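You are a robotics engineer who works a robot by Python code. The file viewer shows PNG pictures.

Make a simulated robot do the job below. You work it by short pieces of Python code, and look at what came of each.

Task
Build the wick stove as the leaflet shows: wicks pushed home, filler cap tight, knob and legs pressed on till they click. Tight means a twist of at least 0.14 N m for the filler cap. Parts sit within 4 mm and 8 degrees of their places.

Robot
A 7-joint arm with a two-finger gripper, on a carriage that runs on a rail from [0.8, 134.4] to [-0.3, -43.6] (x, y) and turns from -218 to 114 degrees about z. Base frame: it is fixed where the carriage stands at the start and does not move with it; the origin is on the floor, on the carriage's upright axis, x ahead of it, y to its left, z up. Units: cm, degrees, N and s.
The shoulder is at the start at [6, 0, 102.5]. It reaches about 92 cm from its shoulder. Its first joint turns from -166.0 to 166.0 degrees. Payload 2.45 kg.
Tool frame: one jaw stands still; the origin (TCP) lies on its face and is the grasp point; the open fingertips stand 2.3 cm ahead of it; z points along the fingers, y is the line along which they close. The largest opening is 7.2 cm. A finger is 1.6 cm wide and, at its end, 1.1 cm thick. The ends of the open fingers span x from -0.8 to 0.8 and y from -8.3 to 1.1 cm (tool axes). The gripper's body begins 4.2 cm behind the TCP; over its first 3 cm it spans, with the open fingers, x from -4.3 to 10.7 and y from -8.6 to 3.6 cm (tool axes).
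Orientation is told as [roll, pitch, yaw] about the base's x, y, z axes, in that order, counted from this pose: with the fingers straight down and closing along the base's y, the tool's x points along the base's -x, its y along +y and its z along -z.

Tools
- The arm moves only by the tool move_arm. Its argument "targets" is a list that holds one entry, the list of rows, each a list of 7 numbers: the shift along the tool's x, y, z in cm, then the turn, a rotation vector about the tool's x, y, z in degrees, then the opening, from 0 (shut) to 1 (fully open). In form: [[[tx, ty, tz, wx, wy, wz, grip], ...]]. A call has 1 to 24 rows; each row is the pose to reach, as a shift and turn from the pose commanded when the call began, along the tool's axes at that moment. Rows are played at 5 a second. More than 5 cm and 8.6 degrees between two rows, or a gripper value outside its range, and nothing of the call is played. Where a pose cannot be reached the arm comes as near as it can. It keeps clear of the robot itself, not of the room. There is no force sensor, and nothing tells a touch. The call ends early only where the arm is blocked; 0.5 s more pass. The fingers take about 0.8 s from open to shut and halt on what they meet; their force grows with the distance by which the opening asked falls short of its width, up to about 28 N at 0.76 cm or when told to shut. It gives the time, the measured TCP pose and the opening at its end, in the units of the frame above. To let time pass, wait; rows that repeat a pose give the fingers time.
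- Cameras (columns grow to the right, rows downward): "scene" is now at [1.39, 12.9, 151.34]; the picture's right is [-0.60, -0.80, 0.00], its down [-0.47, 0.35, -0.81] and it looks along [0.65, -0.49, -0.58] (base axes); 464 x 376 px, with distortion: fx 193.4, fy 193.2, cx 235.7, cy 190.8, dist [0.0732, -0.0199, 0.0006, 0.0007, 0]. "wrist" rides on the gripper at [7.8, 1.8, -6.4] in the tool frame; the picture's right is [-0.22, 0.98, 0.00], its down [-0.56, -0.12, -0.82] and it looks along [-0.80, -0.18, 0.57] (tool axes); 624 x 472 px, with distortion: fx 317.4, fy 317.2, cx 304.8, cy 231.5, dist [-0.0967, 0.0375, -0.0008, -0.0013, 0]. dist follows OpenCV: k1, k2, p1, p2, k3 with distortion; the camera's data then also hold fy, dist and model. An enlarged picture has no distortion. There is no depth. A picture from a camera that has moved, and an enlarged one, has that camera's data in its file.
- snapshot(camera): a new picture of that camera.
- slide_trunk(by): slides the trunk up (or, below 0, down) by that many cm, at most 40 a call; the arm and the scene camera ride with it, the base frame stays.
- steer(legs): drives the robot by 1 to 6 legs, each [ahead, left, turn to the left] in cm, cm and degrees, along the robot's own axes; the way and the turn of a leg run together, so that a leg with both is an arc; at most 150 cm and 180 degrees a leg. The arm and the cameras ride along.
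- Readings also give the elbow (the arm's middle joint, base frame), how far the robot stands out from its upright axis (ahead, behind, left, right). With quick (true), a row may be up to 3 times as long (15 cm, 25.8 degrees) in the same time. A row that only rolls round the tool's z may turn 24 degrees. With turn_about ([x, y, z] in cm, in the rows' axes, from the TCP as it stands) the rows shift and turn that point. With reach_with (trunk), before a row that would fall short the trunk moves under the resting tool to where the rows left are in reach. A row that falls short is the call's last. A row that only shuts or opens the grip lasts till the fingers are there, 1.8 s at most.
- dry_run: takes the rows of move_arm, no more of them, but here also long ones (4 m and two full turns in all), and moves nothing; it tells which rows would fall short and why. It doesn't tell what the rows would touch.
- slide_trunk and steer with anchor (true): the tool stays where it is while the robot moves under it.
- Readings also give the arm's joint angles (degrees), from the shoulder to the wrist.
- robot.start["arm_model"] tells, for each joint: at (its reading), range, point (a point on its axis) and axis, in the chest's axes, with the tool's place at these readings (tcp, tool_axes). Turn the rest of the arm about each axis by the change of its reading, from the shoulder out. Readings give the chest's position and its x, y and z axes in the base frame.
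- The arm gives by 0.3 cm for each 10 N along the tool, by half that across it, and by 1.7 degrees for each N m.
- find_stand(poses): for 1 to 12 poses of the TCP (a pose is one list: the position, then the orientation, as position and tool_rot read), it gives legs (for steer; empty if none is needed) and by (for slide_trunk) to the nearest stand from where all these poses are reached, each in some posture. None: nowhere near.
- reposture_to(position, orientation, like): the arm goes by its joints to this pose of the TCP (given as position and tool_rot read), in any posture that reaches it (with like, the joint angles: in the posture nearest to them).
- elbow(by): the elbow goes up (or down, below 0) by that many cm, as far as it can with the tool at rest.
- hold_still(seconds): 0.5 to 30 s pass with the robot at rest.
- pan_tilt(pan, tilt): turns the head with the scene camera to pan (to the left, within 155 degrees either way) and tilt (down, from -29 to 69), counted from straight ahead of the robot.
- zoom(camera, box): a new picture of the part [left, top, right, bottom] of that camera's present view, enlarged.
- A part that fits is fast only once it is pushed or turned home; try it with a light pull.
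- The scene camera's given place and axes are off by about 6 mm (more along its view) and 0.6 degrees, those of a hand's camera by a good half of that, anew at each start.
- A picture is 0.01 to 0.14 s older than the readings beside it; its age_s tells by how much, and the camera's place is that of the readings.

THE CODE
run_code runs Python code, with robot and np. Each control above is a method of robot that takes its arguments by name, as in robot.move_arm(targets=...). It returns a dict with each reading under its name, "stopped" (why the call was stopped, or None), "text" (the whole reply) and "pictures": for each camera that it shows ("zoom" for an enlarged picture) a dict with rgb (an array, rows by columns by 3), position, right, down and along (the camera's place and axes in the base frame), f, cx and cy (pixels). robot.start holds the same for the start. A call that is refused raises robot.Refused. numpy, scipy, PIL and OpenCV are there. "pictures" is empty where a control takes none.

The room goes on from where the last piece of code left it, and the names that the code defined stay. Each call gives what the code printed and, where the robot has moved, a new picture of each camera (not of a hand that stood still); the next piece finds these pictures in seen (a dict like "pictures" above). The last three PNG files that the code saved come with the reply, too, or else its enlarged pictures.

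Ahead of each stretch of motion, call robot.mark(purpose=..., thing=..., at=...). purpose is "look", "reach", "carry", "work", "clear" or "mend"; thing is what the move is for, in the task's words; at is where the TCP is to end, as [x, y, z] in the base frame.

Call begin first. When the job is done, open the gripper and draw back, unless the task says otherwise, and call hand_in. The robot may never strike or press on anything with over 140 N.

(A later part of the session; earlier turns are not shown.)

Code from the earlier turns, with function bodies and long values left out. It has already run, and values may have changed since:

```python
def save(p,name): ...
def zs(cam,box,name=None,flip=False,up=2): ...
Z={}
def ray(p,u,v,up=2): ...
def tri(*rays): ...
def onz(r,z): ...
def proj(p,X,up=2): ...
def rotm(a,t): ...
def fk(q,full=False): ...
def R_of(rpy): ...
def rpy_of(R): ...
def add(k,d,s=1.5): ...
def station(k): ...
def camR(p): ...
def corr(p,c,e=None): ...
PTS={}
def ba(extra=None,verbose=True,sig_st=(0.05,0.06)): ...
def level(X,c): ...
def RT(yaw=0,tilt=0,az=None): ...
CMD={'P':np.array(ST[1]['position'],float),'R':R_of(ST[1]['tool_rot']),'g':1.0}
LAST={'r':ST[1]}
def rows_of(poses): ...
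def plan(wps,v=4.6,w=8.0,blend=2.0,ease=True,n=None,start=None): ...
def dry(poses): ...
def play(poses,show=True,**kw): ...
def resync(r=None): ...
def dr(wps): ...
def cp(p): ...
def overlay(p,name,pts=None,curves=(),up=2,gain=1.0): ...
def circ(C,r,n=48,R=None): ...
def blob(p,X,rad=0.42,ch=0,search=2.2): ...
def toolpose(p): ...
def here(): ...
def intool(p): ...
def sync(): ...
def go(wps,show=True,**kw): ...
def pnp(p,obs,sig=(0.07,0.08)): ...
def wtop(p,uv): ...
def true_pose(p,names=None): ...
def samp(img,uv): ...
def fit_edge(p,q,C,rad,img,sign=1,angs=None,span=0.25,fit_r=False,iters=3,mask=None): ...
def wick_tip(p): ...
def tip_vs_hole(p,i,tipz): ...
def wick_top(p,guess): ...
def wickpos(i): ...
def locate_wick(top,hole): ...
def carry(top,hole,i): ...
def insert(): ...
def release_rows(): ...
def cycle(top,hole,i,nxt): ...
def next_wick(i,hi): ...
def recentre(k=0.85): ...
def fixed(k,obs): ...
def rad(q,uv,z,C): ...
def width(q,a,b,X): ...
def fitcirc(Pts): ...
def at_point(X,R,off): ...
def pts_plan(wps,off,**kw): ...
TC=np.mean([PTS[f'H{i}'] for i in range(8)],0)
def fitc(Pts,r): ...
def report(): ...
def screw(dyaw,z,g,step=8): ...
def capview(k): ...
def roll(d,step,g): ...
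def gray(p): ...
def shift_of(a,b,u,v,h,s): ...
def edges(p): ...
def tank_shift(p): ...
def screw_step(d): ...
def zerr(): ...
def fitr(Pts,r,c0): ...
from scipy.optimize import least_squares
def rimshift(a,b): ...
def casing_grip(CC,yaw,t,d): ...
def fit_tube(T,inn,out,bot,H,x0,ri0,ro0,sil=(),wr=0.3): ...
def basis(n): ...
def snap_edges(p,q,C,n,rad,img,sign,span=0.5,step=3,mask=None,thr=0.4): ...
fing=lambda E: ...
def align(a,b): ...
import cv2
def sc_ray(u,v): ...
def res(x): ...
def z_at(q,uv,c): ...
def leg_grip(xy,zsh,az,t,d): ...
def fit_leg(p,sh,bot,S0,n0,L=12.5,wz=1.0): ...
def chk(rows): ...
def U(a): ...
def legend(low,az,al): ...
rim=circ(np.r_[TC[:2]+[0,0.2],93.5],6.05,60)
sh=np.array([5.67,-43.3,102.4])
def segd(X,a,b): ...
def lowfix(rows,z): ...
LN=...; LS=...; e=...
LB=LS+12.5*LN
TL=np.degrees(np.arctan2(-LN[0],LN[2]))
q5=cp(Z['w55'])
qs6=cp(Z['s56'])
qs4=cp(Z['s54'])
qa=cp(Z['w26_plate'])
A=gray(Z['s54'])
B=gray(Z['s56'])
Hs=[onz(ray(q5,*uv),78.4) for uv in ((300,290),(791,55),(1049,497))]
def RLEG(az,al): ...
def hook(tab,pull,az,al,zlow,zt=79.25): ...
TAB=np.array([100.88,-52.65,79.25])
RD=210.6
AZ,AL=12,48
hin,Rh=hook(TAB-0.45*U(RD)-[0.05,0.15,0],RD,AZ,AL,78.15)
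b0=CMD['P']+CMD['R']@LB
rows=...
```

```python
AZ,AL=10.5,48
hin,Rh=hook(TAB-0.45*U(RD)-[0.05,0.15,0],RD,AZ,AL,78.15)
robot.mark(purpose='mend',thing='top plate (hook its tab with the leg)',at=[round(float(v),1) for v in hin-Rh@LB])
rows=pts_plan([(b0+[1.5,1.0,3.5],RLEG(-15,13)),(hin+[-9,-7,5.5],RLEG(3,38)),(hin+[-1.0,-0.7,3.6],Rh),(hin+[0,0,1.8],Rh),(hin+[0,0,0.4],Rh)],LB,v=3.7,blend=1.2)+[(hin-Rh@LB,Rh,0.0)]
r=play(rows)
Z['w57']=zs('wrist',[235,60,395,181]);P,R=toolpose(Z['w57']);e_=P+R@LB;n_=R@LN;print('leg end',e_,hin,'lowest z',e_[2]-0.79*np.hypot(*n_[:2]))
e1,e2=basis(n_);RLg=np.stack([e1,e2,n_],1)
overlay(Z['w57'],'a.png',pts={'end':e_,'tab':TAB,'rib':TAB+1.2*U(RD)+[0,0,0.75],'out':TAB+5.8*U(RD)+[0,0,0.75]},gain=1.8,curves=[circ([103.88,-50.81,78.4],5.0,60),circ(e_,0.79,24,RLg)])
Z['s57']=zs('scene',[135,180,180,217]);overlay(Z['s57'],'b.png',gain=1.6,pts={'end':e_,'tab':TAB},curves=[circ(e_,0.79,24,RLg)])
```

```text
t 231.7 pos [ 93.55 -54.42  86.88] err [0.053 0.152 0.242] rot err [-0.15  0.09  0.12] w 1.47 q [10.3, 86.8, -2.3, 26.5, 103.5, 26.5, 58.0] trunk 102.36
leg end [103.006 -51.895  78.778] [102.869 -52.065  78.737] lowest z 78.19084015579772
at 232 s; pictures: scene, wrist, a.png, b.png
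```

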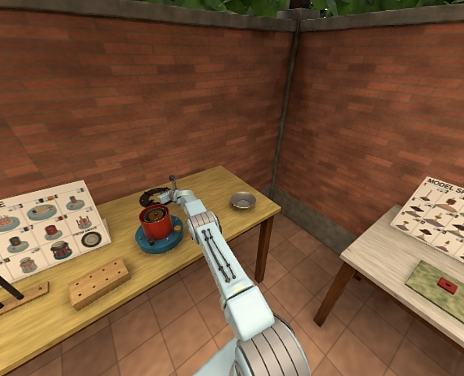

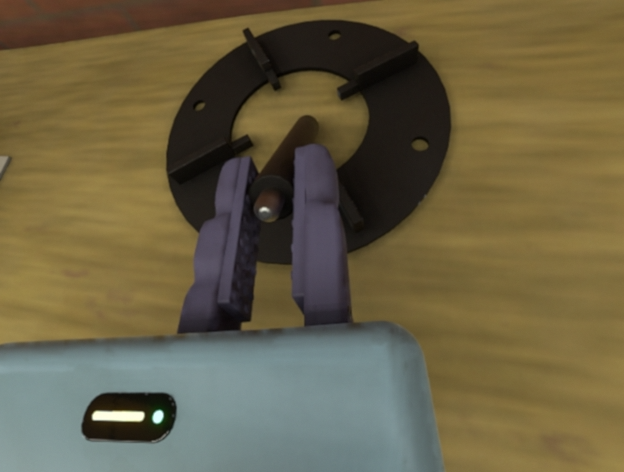

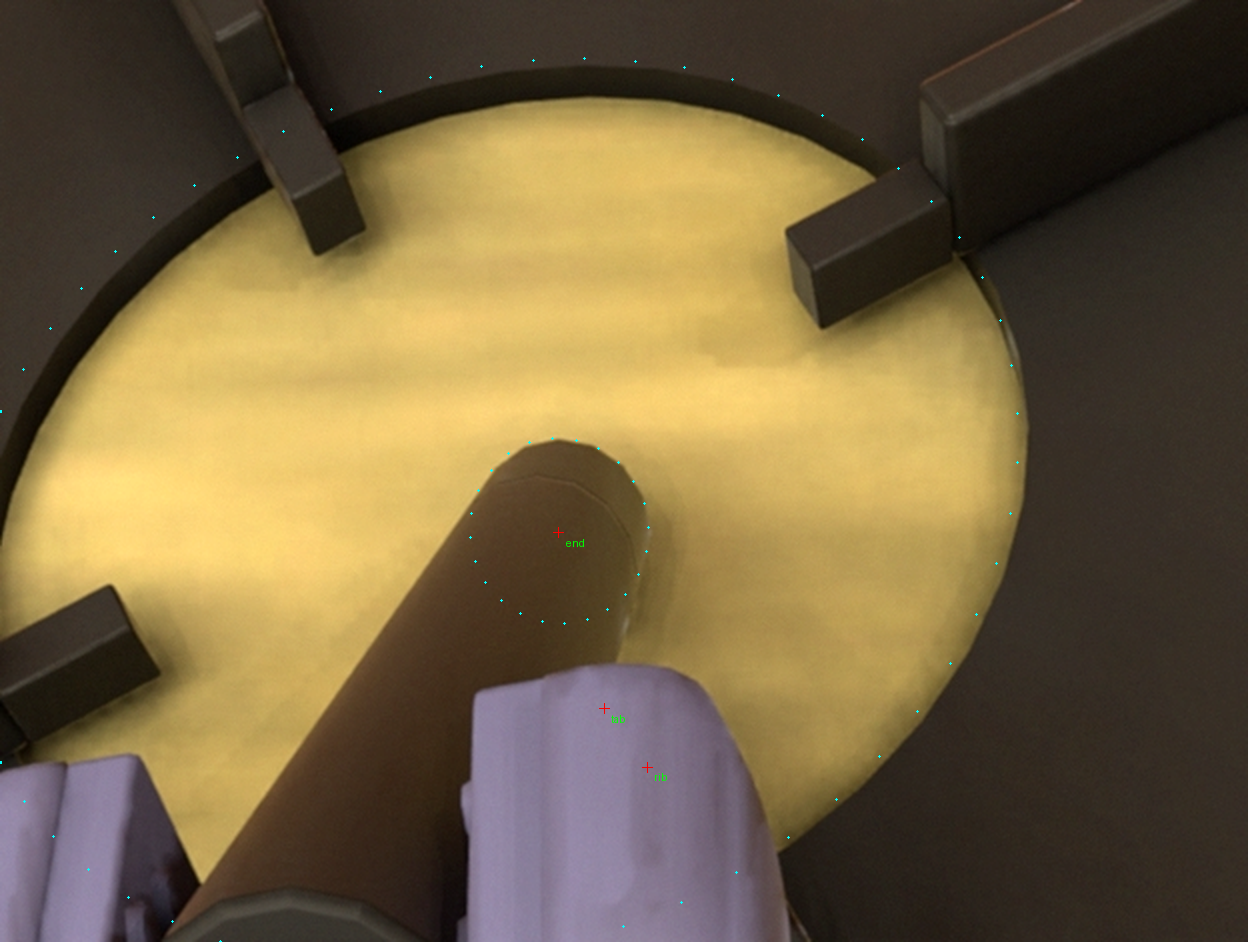

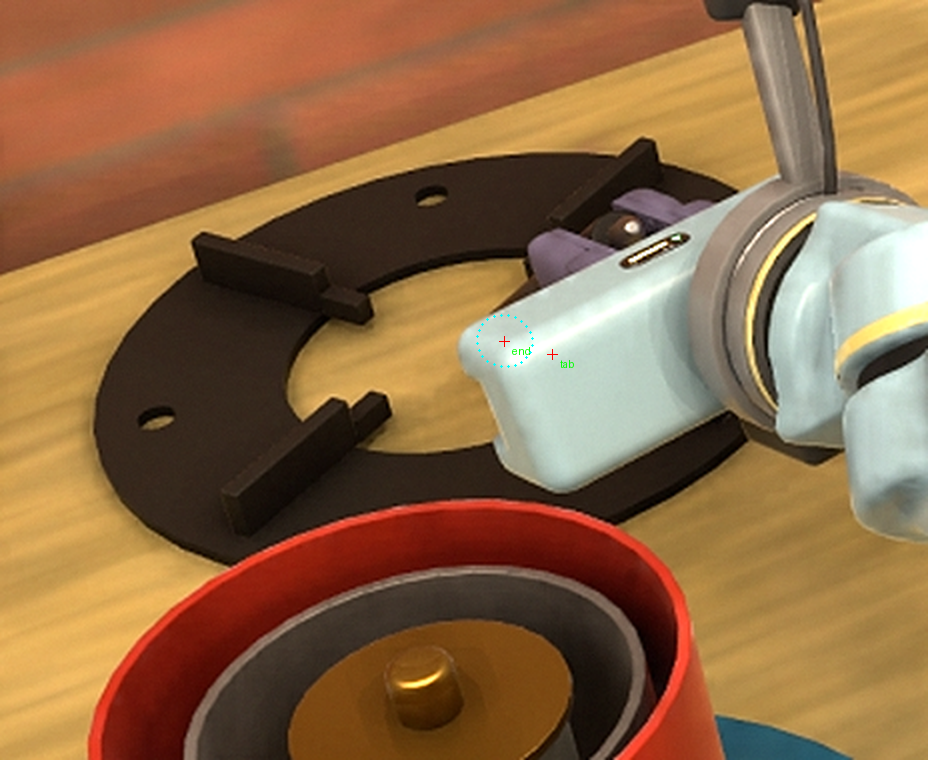

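```python
q=cp(Z['w57'])
def mid(a,b,z=79.25): return (onz(ray(q,*a),z)+onz(ray(q,*b),z))/2
t31=mid((293,199),(342,170));t301=mid((786,232),(812,270));t121=mid((112,586),(131,621));Cc=(t301+t121)/2;tab=2*Cc-t31
print(t31,t301,t121,Cc,tab,np.degrees(np.arctan2(*(t301-t121)[1::-1]))%360,np.linalg.norm(tab-Cc))
hc,_=hook(tab,RD,AZ,AL,e_[2]-0.79*np.hypot(*n_[:2]));d_=hc-e_;print('to contact: along',d_@U(RD),'lateral',d_@U(RD+90))
lat=float(d_@U(RD+90))
assert abs(lat)<0.5
robot.mark(purpose='work',thing='top plate (draw it within reach)',at=[72.0,-72.3,89.8])
bc=CMD['P']+CMD['R']@LB;hc0=bc+lat*U(RD+90)+(d_@U(RD))*U(RD)      # commanded place at first touch
TAB0=tab+(hc0-hc)*[1,1,0]                                           # the tab in commanded coordinates
ZLc=78.2
def pullpose(pt,pull,az,al):
    B_,R_=hook(pt,pull,az,al,ZLc);return (B_-R_@LB,R_,0.0)
rows=[pullpose(TAB0+s*U(RD),RD,AZ,AL-max(s-0.5,0)*0.9) for s in (-0.3,0.0,0.35,0.8,1.4,2.1,2.9,3.6,4.0)]
chk(rows);r=play(rows)
Z['w58']=zs('wrist',[150,0,500,265]);P,R=toolpose(Z['w58']);e_=P+R@LB;n_=R@LN;print('leg end',e_,'lowest z',e_[2]-0.79*np.hypot(*n_[:2]))
overlay(Z['w58'],'a.png',pts={'end':e_},gain=1.8,curves=[circ(Cc*[1,1,0]+[0,0,78.4]+4*U(RD),5.0,60)])
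```

```text
[106.643 -49.194  79.25 ] [105.529 -53.845  79.25 ] [102.029 -48.105  79.25 ] [103.779 -50.975  79.25 ] [100.915 -52.756  79.25 ] 301.38109188029387 3.372799165072741
to contact: along 0.6021406218355737 lateral 0.06680044945770693
max step 0.73 0.72
wrist dist [72.6, 72.3, 72.1, 71.8, 71.4, 71.0, 70.5, 70.1, 69.8]
t 233.8 pos [ 90.07 -56.77  87.41] err [0.162 0.129 0.232] rot err [ 0.11 -0.93  0.01] w 1.47 q [13.3, 76.9, 0.3, 47.4, 113.7, 31.9, 38.8] trunk 102.36
leg end [ 99.245 -54.171  79.167] lowest z 78.60071725210153
at 234 s; pictures: scene, wrist, a.png
```

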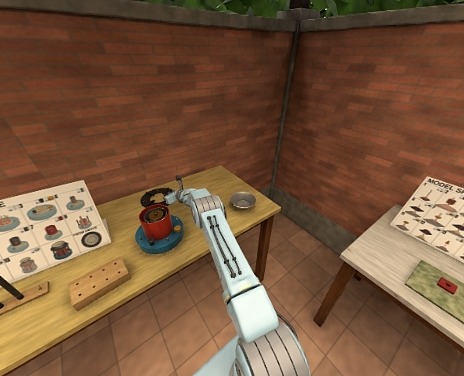

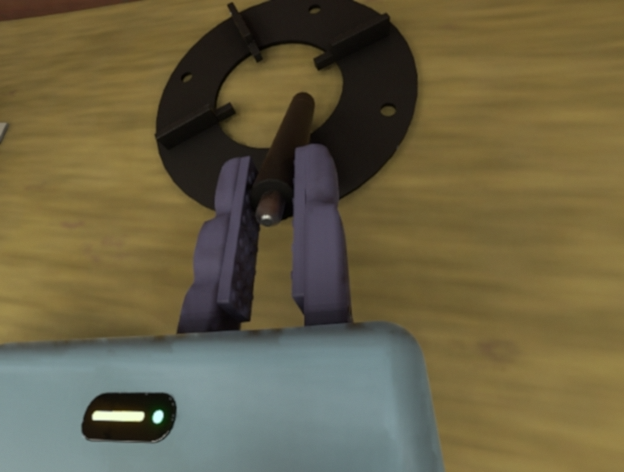

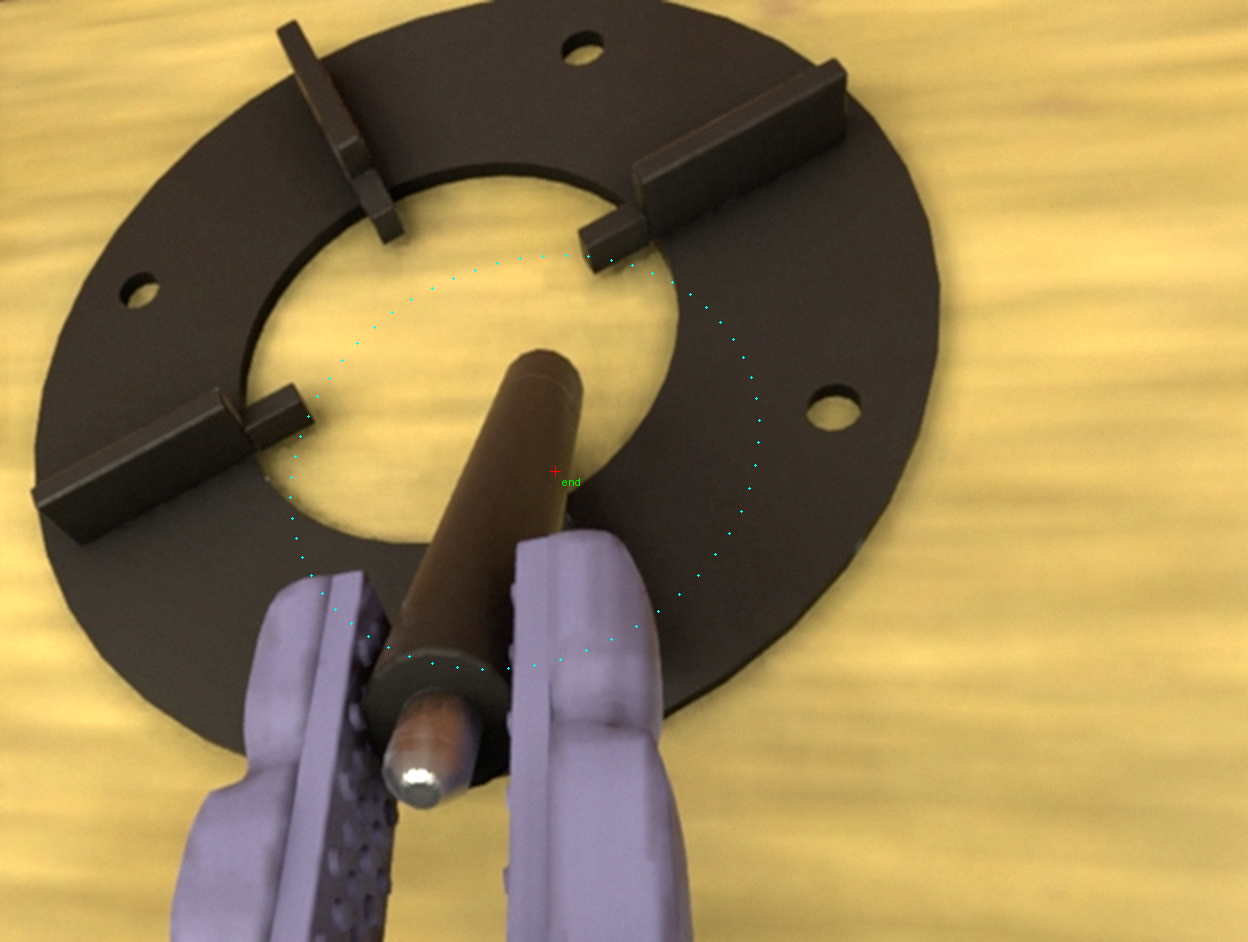

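```python
q=cp(Z['w58'])
Hs=[onz(ray(q,*uv),78.4) for uv in ((139,290),(582,48),(834,407))];PC2=(Hs[0]+Hs[2])/2;print(np.round(Hs,2),PC2,np.degrees(np.arctan2(*(Hs[0]-Hs[2])[1::-1])))
Z['w58b']=zs('wrist',[235,85,395,230],'a.png')
print(LAST['r']['text'])
print(R.round(3),P)
Z['s58']=zs('scene',[135,175,200,225],'b.png')
```

```text
[[105.22 -42.89  78.4 ]
 [111.42 -53.21  78.4 ]
 [101.1  -59.41  78.4 ]] [103.161 -51.152  78.4  ] 75.99461870809829
time_s: 233.8
position: [90.07, -56.77, 87.41]
tool_rot: [0.2, 72.9, -169.3]
gripper_width: 1.47
joint angles: [13.3, 76.9, 0.3, 47.4, 113.7, 31.9, 38.8]
elbow: [44.96, -53.43, 107.93]
joints allow a turn about the tool's z of: [220.0, -260.0]
trunk travel left (down, up): [-50.8, 8.2]
robot x, y, heading: [-0.38, -43.08, -0.7]
stands out: [93.1, 22.8, 198.8, 22.6]
chest position: [-0.26, -43.27, 102.36]
chest axes: [[0.9999, -0.0107, 0.0001], [0.0107, 0.9999, 0.0], [-0.0001, 0.0, 1.0]]
head pan, tilt: [-36.9, 35.6]
[[ 0.289  0.184  0.939]
 [ 0.056 -0.983  0.175]
 [ 0.956  0.002 -0.295]] [ 90.184 -56.615  87.442]
at 234 s; pictures: a.png, b.png
```

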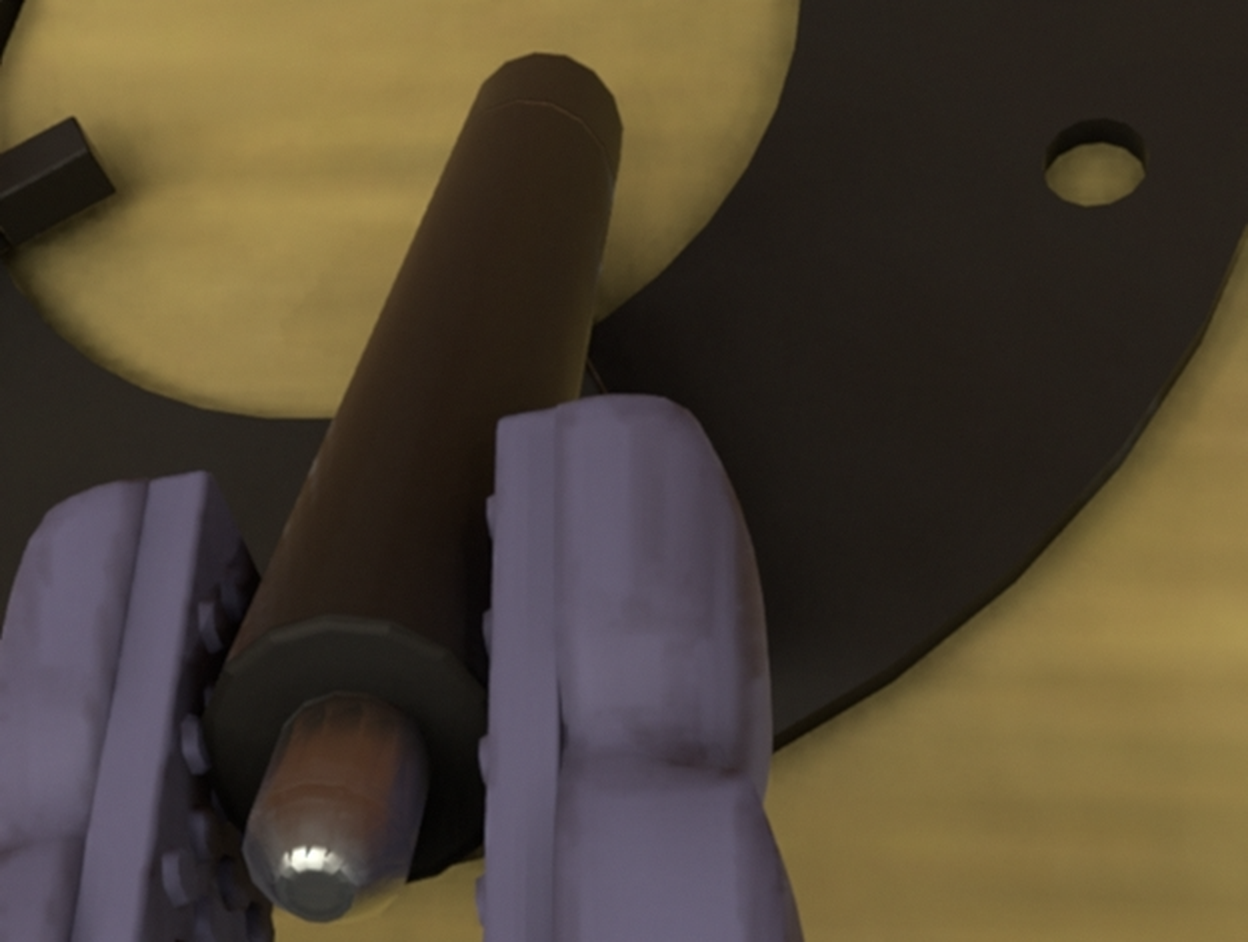

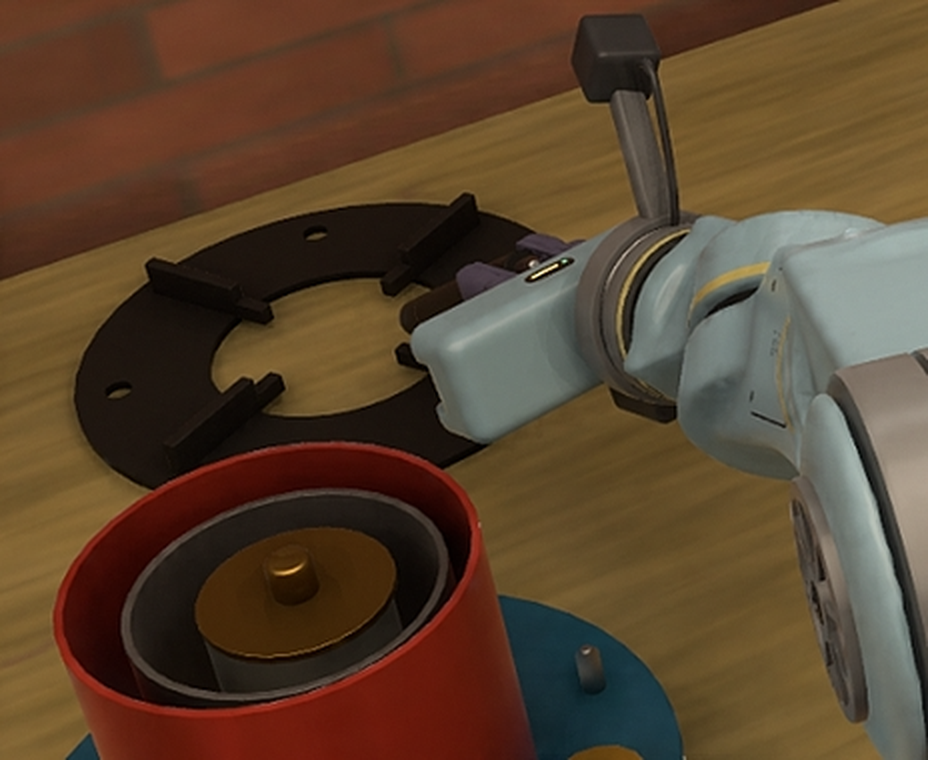

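```python
LS,LN,e=fit_leg(Z['w58b'],[(203,720),(212,682),(240,650),(285,624),(335,613),(385,620),(435,643),(470,672),(440,873),(470,858)],[(483,85),(500,67),(538,53),(575,57),(600,75),(618,100),(623,128),(619,165)],LS,LN,wz=0.3)
LB=LS+12.5*LN;TL=np.degrees(np.arctan2(-LN[0],LN[2]));print(LS,LN,LB,e,TL)
T=intool(Z['w58b']);print('pin top px',proj(T,LS-1.2*LN))
P,R=toolpose(Z['w58b']);print('end',P+R@LB,R@LN)
def Rleg_up(az):
    R=RLEG(az,0);return align(R@LN,np.array([0,0,-1.]))@R
R0=Rleg_up(2);tgt=PTS['P0']*[1,1,0]+[-0.12,-0.1,85.5]
b0=CMD['P']+CMD['R']@LB
rows=pts_plan([(b0+[-0.5,0,3.5],RLEG(10,52)),((89,-47.5,87.5),RLEG(6,24)),(tgt+[0.8,-0.5,2.2],R0),(tgt,R0)],LB,v=3.6,w=6.5,blend=1.2)
chk(rows)
def body_pts(P_,R_): return P_+np.array([[x,y,z] for x in (-4.3,0,4) for y in (-8.6,-4,0,3.6) for z in (-4.2,-7.2,-10)]+[[-0.8,1.1,2.27],[-0.8,-2.7,2.27]])@R_.T
def casing_gap(X):
    X=np.atleast_2d(X);dr=np.maximum(np.linalg.norm(X[:,:2]-TC[:2],axis=1)-6.3,0);dz=np.maximum(X[:,2]-93.55,0);return np.hypot(dr,dz).min()
print('body',[round(float(casing_gap(body_pts(P_,R_))),1) for P_,R_,g in rows])
print('arm',[round(float(min(segd(rim,sh,P_-18.2*R_[:,2]),segd(rim,P_-10*R_[:,2],P_-18.2*R_[:,2]))),1) for P_,R_,g in rows])
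print([np.round(P_+R_@LB,1).tolist() for P_,R_,g in rows]);rr=dry(rows)
```

```text
[ 0.421 -0.654  0.238] [-0.341 -0.004  0.94 ] [-3.837 -0.708 11.991] 0.017820855155305182 19.9179761251982
pin top px [313.929 892.463]
end [100.209 -54.038  80.241] [ 0.784  0.15  -0.603]
max step 3.03 6.33
wrist dist [69.5, 68.8, 67.4, 66.4, 66.0, 66.1, 66.7, 67.6, 68.8, 70.1, 69.9, 69.3]
body [3.9, 3.5, 1.2, 1.0, 1.9, 4.2, 6.0, 5.9, 5.4, 5.1, 3.9, 2.8]
arm [11.8, 12.0, 10.8, 10.3, 10.8, 12.1, 13.4, 14.4, 15.3, 16.0, 15.1, 14.1]
[[99.7, -54.3, 81.0], [99.2, -54.2, 83.1], [97.0, -52.8, 84.2], [94.7, -51.3, 85.2], [92.4, -49.8, 86.1], [90.1, -48.2, 87.1], [87.9, -46.7, 87.5], [85.9, -45.2, 87.6], [83.9, -43.7, 87.6], [81.9, -42.3, 87.7], [80.9, -41.5, 86.6], [80.5, -41.3, 85.5]]
every row is in reach
at 234 s; pictures: scene, wrist
```

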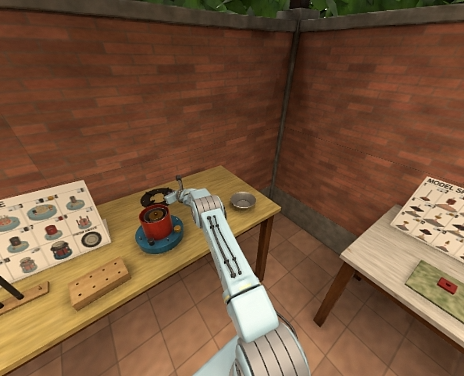

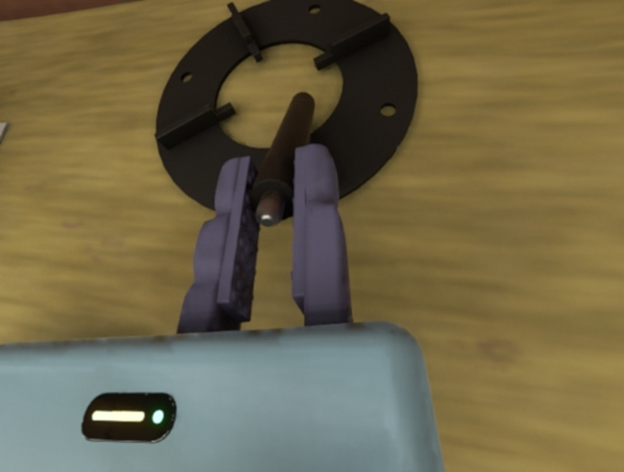

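```python
rows=pts_plan([(b0+[-1.5,0,5.5],RLEG(10,46)),((89,-48.5,88.5),RLEG(6,20)),(tgt+[0.8,-0.5,2.4],R0),(tgt,R0)],LB,v=3.6,w=6.5,blend=1.2)
chk(rows);gaps=[round(float(casing_gap(body_pts(P_,R_))),1) for P_,R_,g in rows];print('body',gaps)
assert min(gaps)>2.3
robot.mark(purpose='carry',thing='leg',at=[round(float(v),1) for v in tgt-[0,0,2.5]-R0@LB])
r=play(rows)
def legview(key,pin,name='a.png',box=[245,60,375,158]):
    Z[key]=zs('wrist',box);P,R=toolpose(Z[key]);e_=P+R@LB;n_=R@LN;print('leg end',e_,'axis',n_,'pin',PTS[pin])
    e1,e2=basis(n_);RLg=np.stack([e1,e2,n_],1)
    overlay(Z[key],name,pts={'end':e_,pin:PTS[pin]},gain=1.8,curves=[circ(e_,0.79,24,RLg),circ(PTS[pin]*[1,1,0]+[0,0,83.0],0.37,16),circ(np.r_[TC[:2],83],10.6,360)]);return e_,n_
e_,n_=legview('w59','P0')
```

```text
max step 3.32 6.17
wrist dist [69.6, 69.2, 68.7, 68.0, 67.8, 67.9, 68.4, 68.9, 69.5, 70.3, 69.8, 69.3]
body [3.9, 3.7, 3.0, 3.1, 3.6, 5.3, 7.1, 7.1, 6.0, 5.3, 3.8, 2.8]
t 236.7 pos [ 80.19 -41.88  98.07] err [ 0.162  0.069 -0.014] rot err [-0.32 -0.09  0.2 ] w 1.47 q [-17.6, 62.8, -45.0, 50.2, 27.1, 70.5, 139.2] trunk 102.36
leg end [ 80.735 -41.176  85.555] axis [ 0.001 -0.005 -1.   ] pin [ 80.602 -41.179  84.713]
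at 237 s; pictures: scene, wrist, a.png
```

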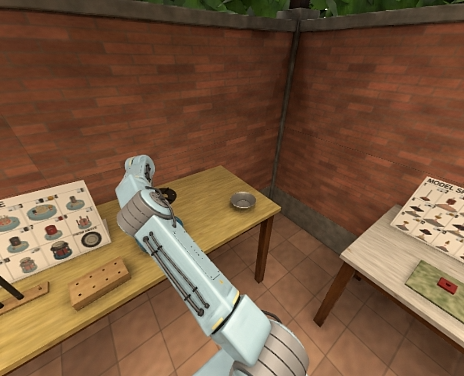

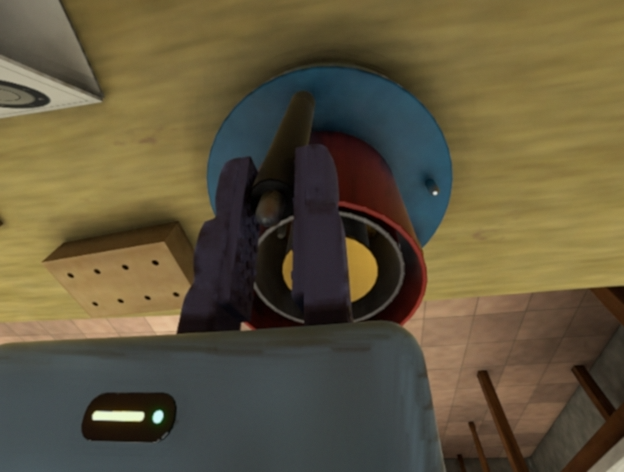

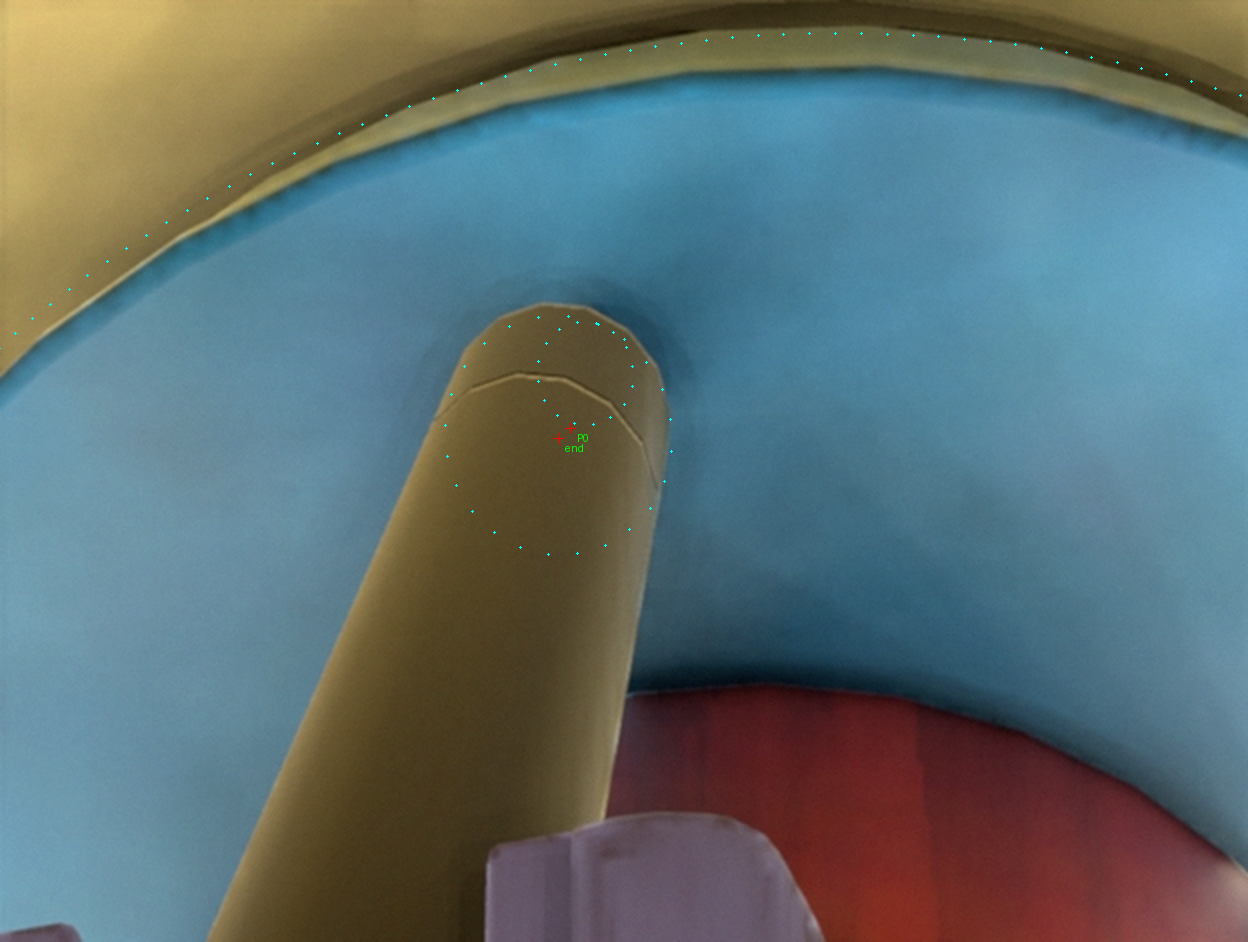

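```python
Z['w59b']=zs('wrist',[190,50,470,262]);p=Z['w59b'];q=cp(p)
rgb=p['rgb'].astype(float);blue=rgb[...,2]-rgb[...,0]
Cc,rad,med,nok=fit_edge(p,q,np.r_[TC[:2],83.0],10.35,blue,sign=-1,angs=np.arange(-105,100,3),span=0.45,fit_r=True);print('tank',Cc,rad,med,nok)
overlay(p,'a.png',pts={k:PTS[k] for k in ('P0','P1','P3')},gain=1.6,curves=[circ(Cc,rad,180),circ([72.1,-41.48,93.47],6.05,90)])
Z['w59c']=zs('wrist',[405,160,465,205]);overlay(Z['w59c'],'b.png',pts={k:PTS[k] for k in ('P3',)},gain=1.6,curves=[circ(PTS['P3']*[1,1,0]+[0,0,83.0],0.37,16)])
def fit_end(p,pts,LS,LN):
    T=intool(p);e1,e2=basis(LN)
    def un(x): n=LN+x[0]*e1+x[1]*e2;return n/np.linalg.norm(n)
    def res(x):
        n=un(x);C_=LS+12.5*n;return [np.linalg.norm(a+d*((C_-a)@n)/(d@n)-C_)-0.79 for a,d in (ray(T,*uv) for uv in pts)]
    s=least_squares(res,[0,0]);return un(s.x),np.abs(s.fun).max()
LN2,e=fit_end(Z['w59'],[(463,353),(498,319),(540,303),(587,306),(630,330),(660,370),(669,420)],LS,LN);P,R=toolpose(Z['w59']);print(LN2,e,'end',P+R@(LS+12.5*LN2),R@LN2)
```

```text
tank [ 72.19  -41.558  83.   ] 10.337525539424643 0.0010644542079916164 67
[-0.334 -0.003  0.943] 0.013925742008072839 end [ 80.825 -41.183  85.556] [ 0.009 -0.006 -1.   ]
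at 237 s; pictures: a.png, b.png
```

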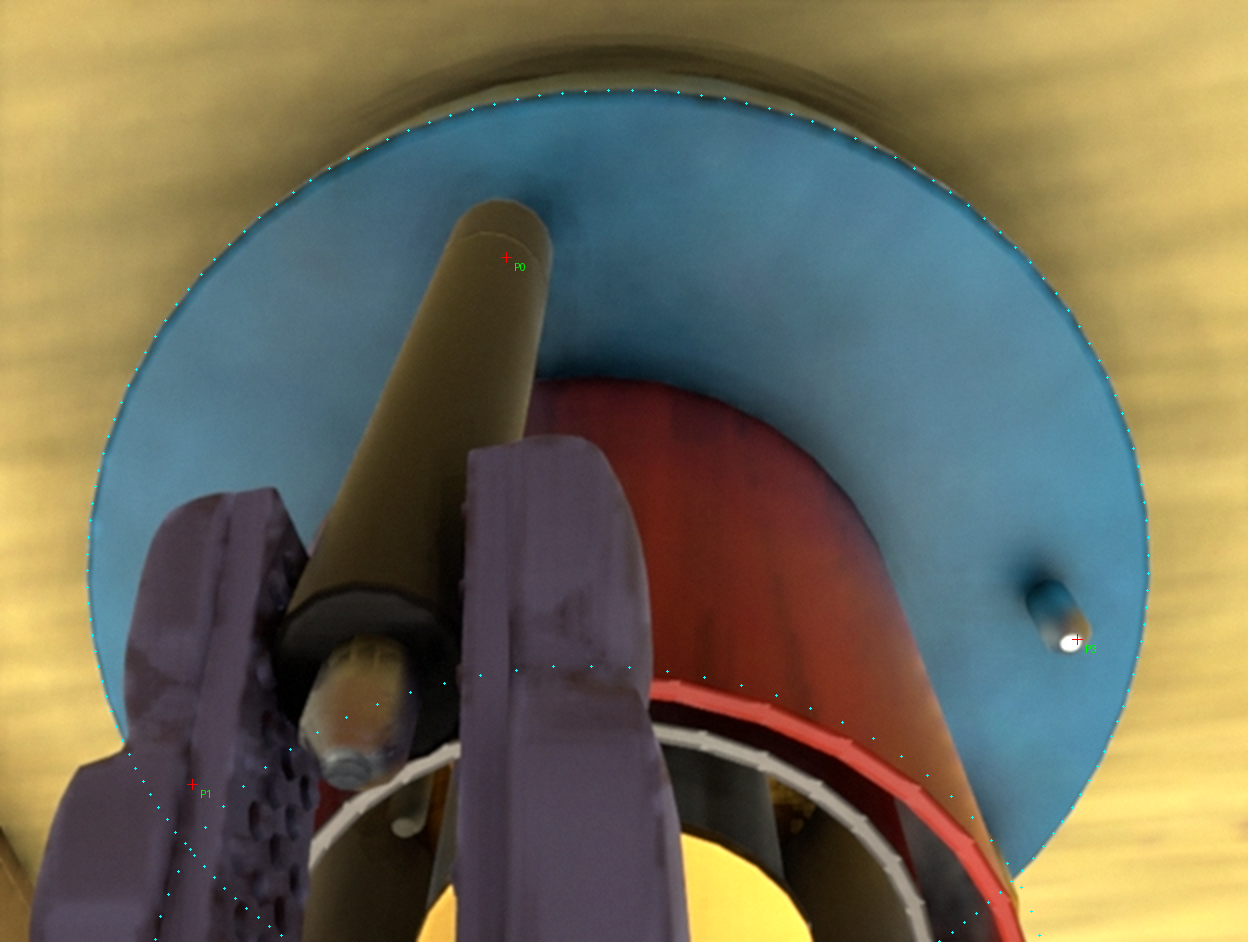

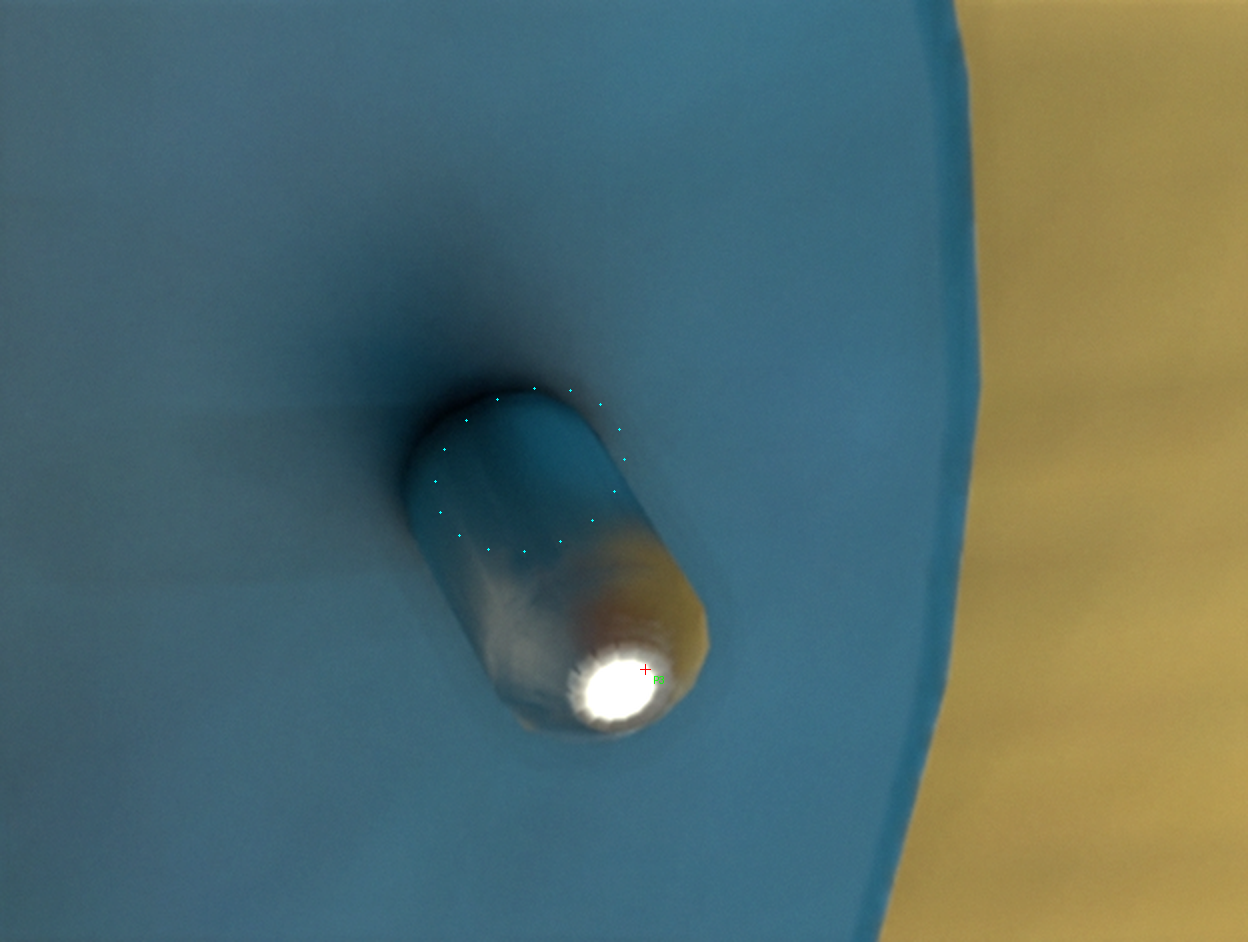

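```python
LN=LN2;LB=LS+12.5*LN
def leg_to(e_,n_,pin_xy,zs_):
    """rows that bring the leg's end (measured e_, axis n_) upright over pin_xy, at heights zs_"""
    Rn=align(n_,np.array([0,0,-1.]))@CMD['R'];bc=CMD['P']+CMD['R']@LB;d=np.r_[np.array(pin_xy)-e_[:2],0]
    return [(bc+d+[0,0,z-e_[2]]-Rn@LB,Rn,0.0) for z in zs_]
P,R=toolpose(Z['w59']);e_=P+R@LB;n_=R@LN
rows=leg_to(e_,n_,[80.60,-41.06],(85.3,84.9,84.4,84.0))
r=play(rows)
e_,n_=legview('w60','P0')
```

```text
t 238.0 pos [ 80.03 -41.94  96.75] err [ 0.12  -0.041  0.222] rot err [-0.28 -0.27  0.13] w 1.47 q [-17.6, 63.4, -44.3, 51.5, 28.2, 68.9, 139.0] trunk 102.36
leg end [ 80.571 -41.108  84.006] axis [ 0.003  0.001 -1.   ] pin [ 80.602 -41.179  84.713]
at 238 s; pictures: scene, wrist, a.png
```

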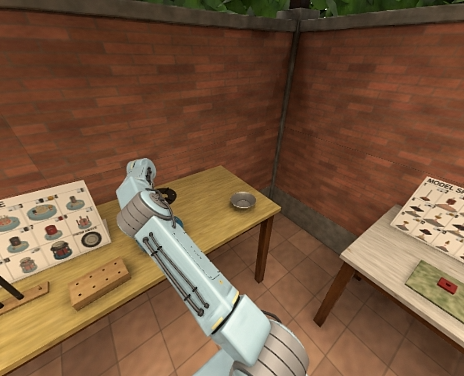

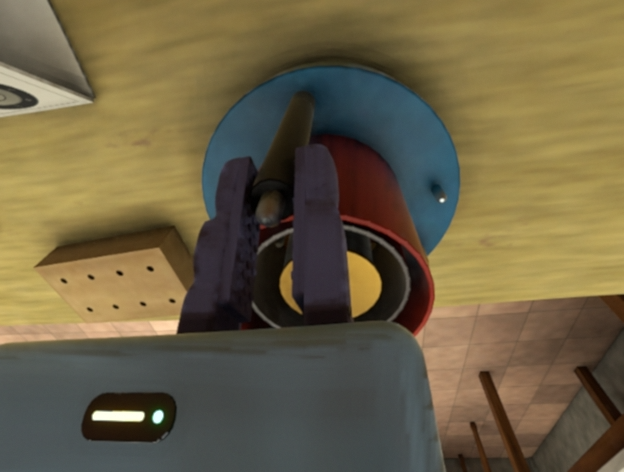

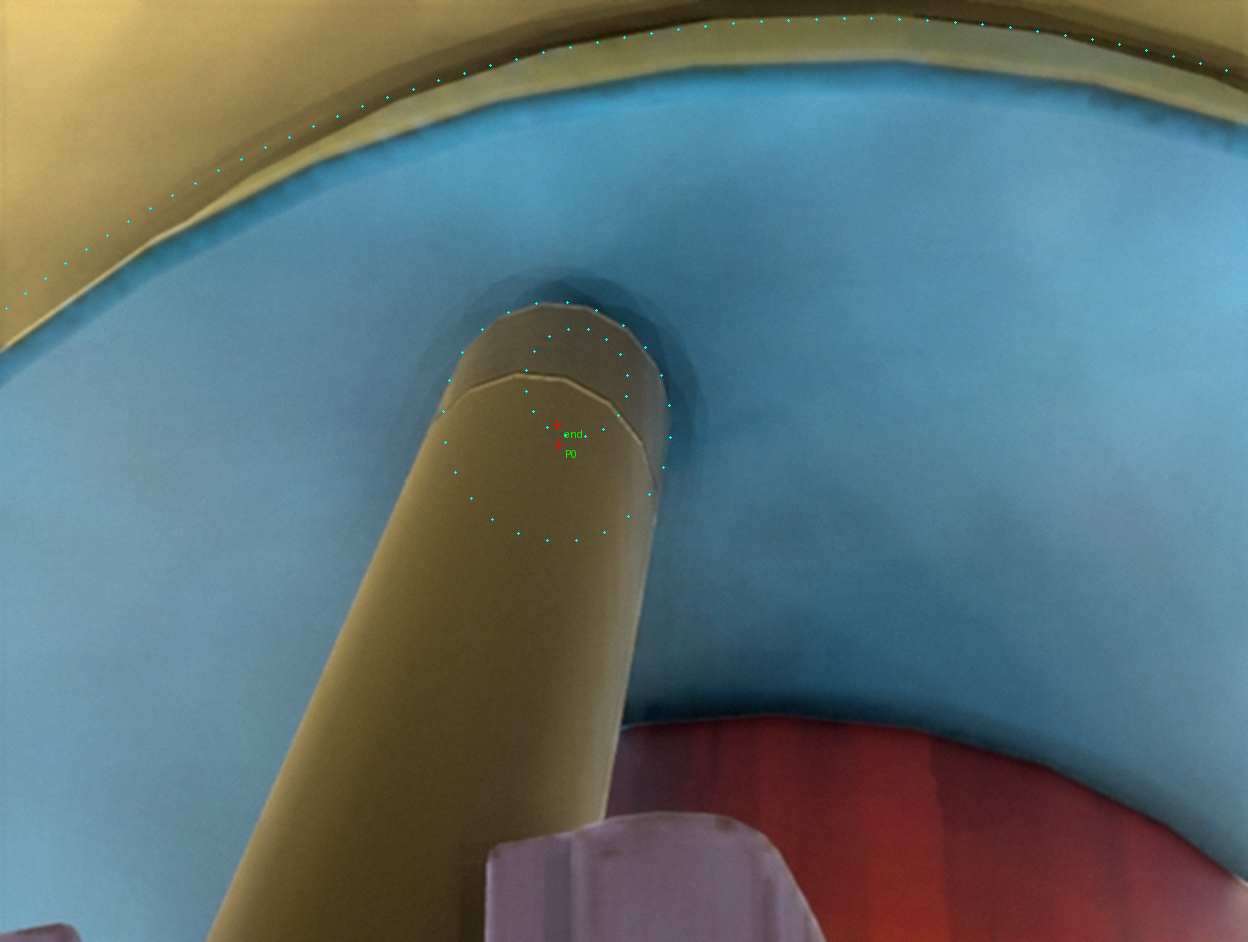

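```python
robot.mark(purpose='work',thing='leg (press home)',at=[round(float(v),1) for v in CMD['P']-[0,0,1.0]])
p0=CMD['P'].copy();Rv=CMD['R']
r=play([(p0-[0,0,z],Rv,0.0) for z in (0.5,1.0,1.45,1.85)])
e_,n_=legview('w61','P0')
print('by reading',np.array(r['position'])+R_of(r['tool_rot'])@LB)
```

```text
t 239.0 pos [ 80.11 -41.9   95.8 ] err [ 0.2   -0.001  1.122] rot err [-0.17 -0.67  0.16] w 1.47 q [-17.7, 63.9, -43.9, 52.3, 29.4, 67.0, 139.0] trunk 102.51
leg end [ 80.694 -41.163  83.173] axis [ 0.011  0.002 -1.   ] pin [ 80.602 -41.179  84.713]
by reading [ 80.691 -41.201  83.22 ]
at 239 s; pictures: scene, wrist, a.png
```

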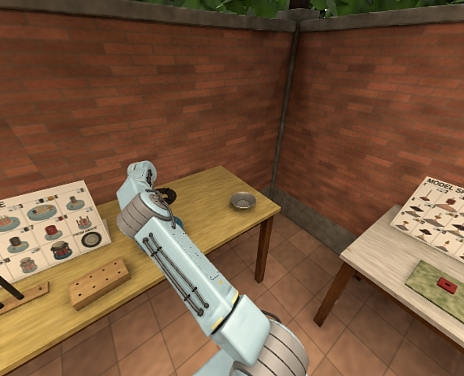

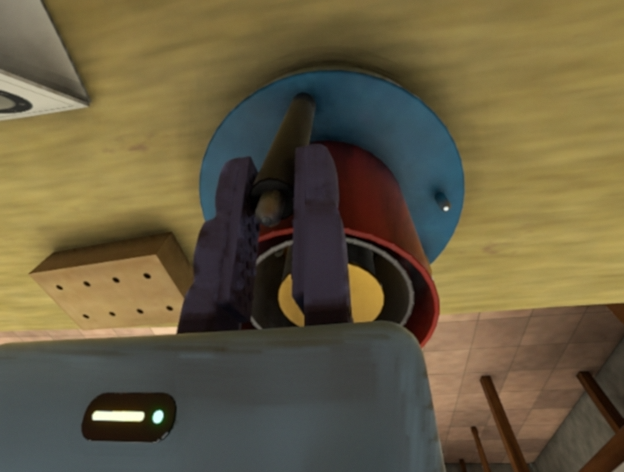

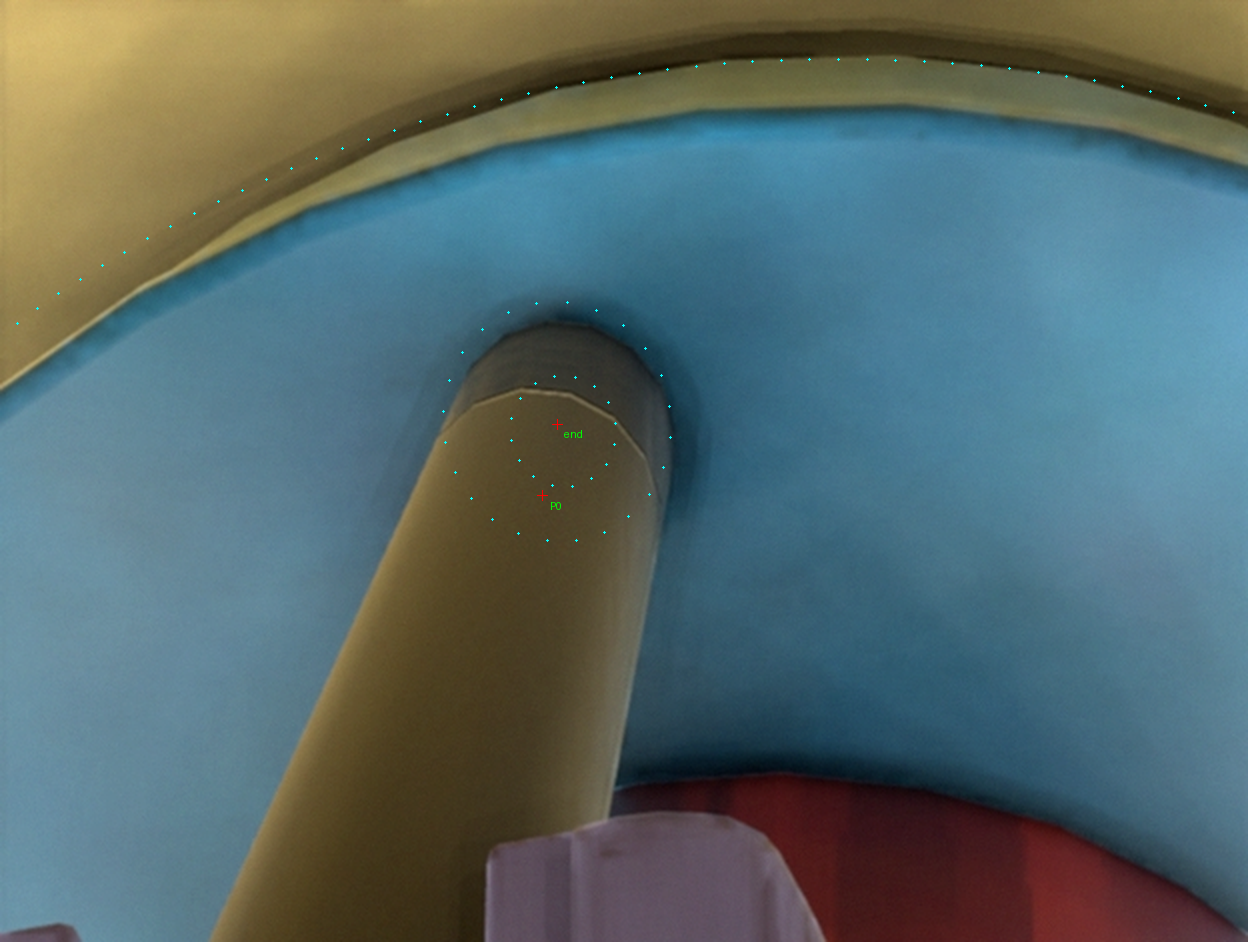

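```python
p0=CMD['P'].copy();Rv=CMD['R']
r=play([(p0+[0,0,z],Rv,0.0) for z in (0.6,1.1,1.32)])
e_,n_=legview('w62','P0')
print('by reading',np.array(r['position'])+R_of(r['tool_rot'])@LB)
a,b,c=edges(Z['w61']),edges(Z['w62']),edges(Z['w60'])
for u,v in ((440,52),(150,100),(400,388),(280,175)): print((u,v),shift_of(a,b,u,v,(45,22),30),shift_of(a,c,u,v,(45,22),40))
```

```text
t 240.0 pos [ 80.16 -41.92  95.8 ] err [ 0.25  -0.021 -0.198] rot err [-0.18 -0.47  0.17] w 1.47 q [-17.6, 63.7, -43.8, 52.2, 29.1, 67.4, 139.0] trunk 102.33
leg end [ 80.765 -41.23   83.155] axis [ 0.007  0.005 -1.   ] pin [ 80.602 -41.179  84.713]
by reading [ 80.697 -41.222  83.218]
(440, 52) (np.int64(3), np.int64(0), 0.95) (np.int64(-5), np.int64(-21), 0.86)
(150, 100) (np.int64(-2), np.int64(1), 0.96) (np.int64(7), np.int64(-24), 0.97)
(400, 388) (np.int64(0), np.int64(0), 0.87) (np.int64(-2), np.int64(-30), 0.66)
(280, 175) (np.int64(0), np.int64(0), 0.94) (np.int64(-1), np.int64(-14), 0.37)
at 240 s; pictures: scene, wrist, a.png
```

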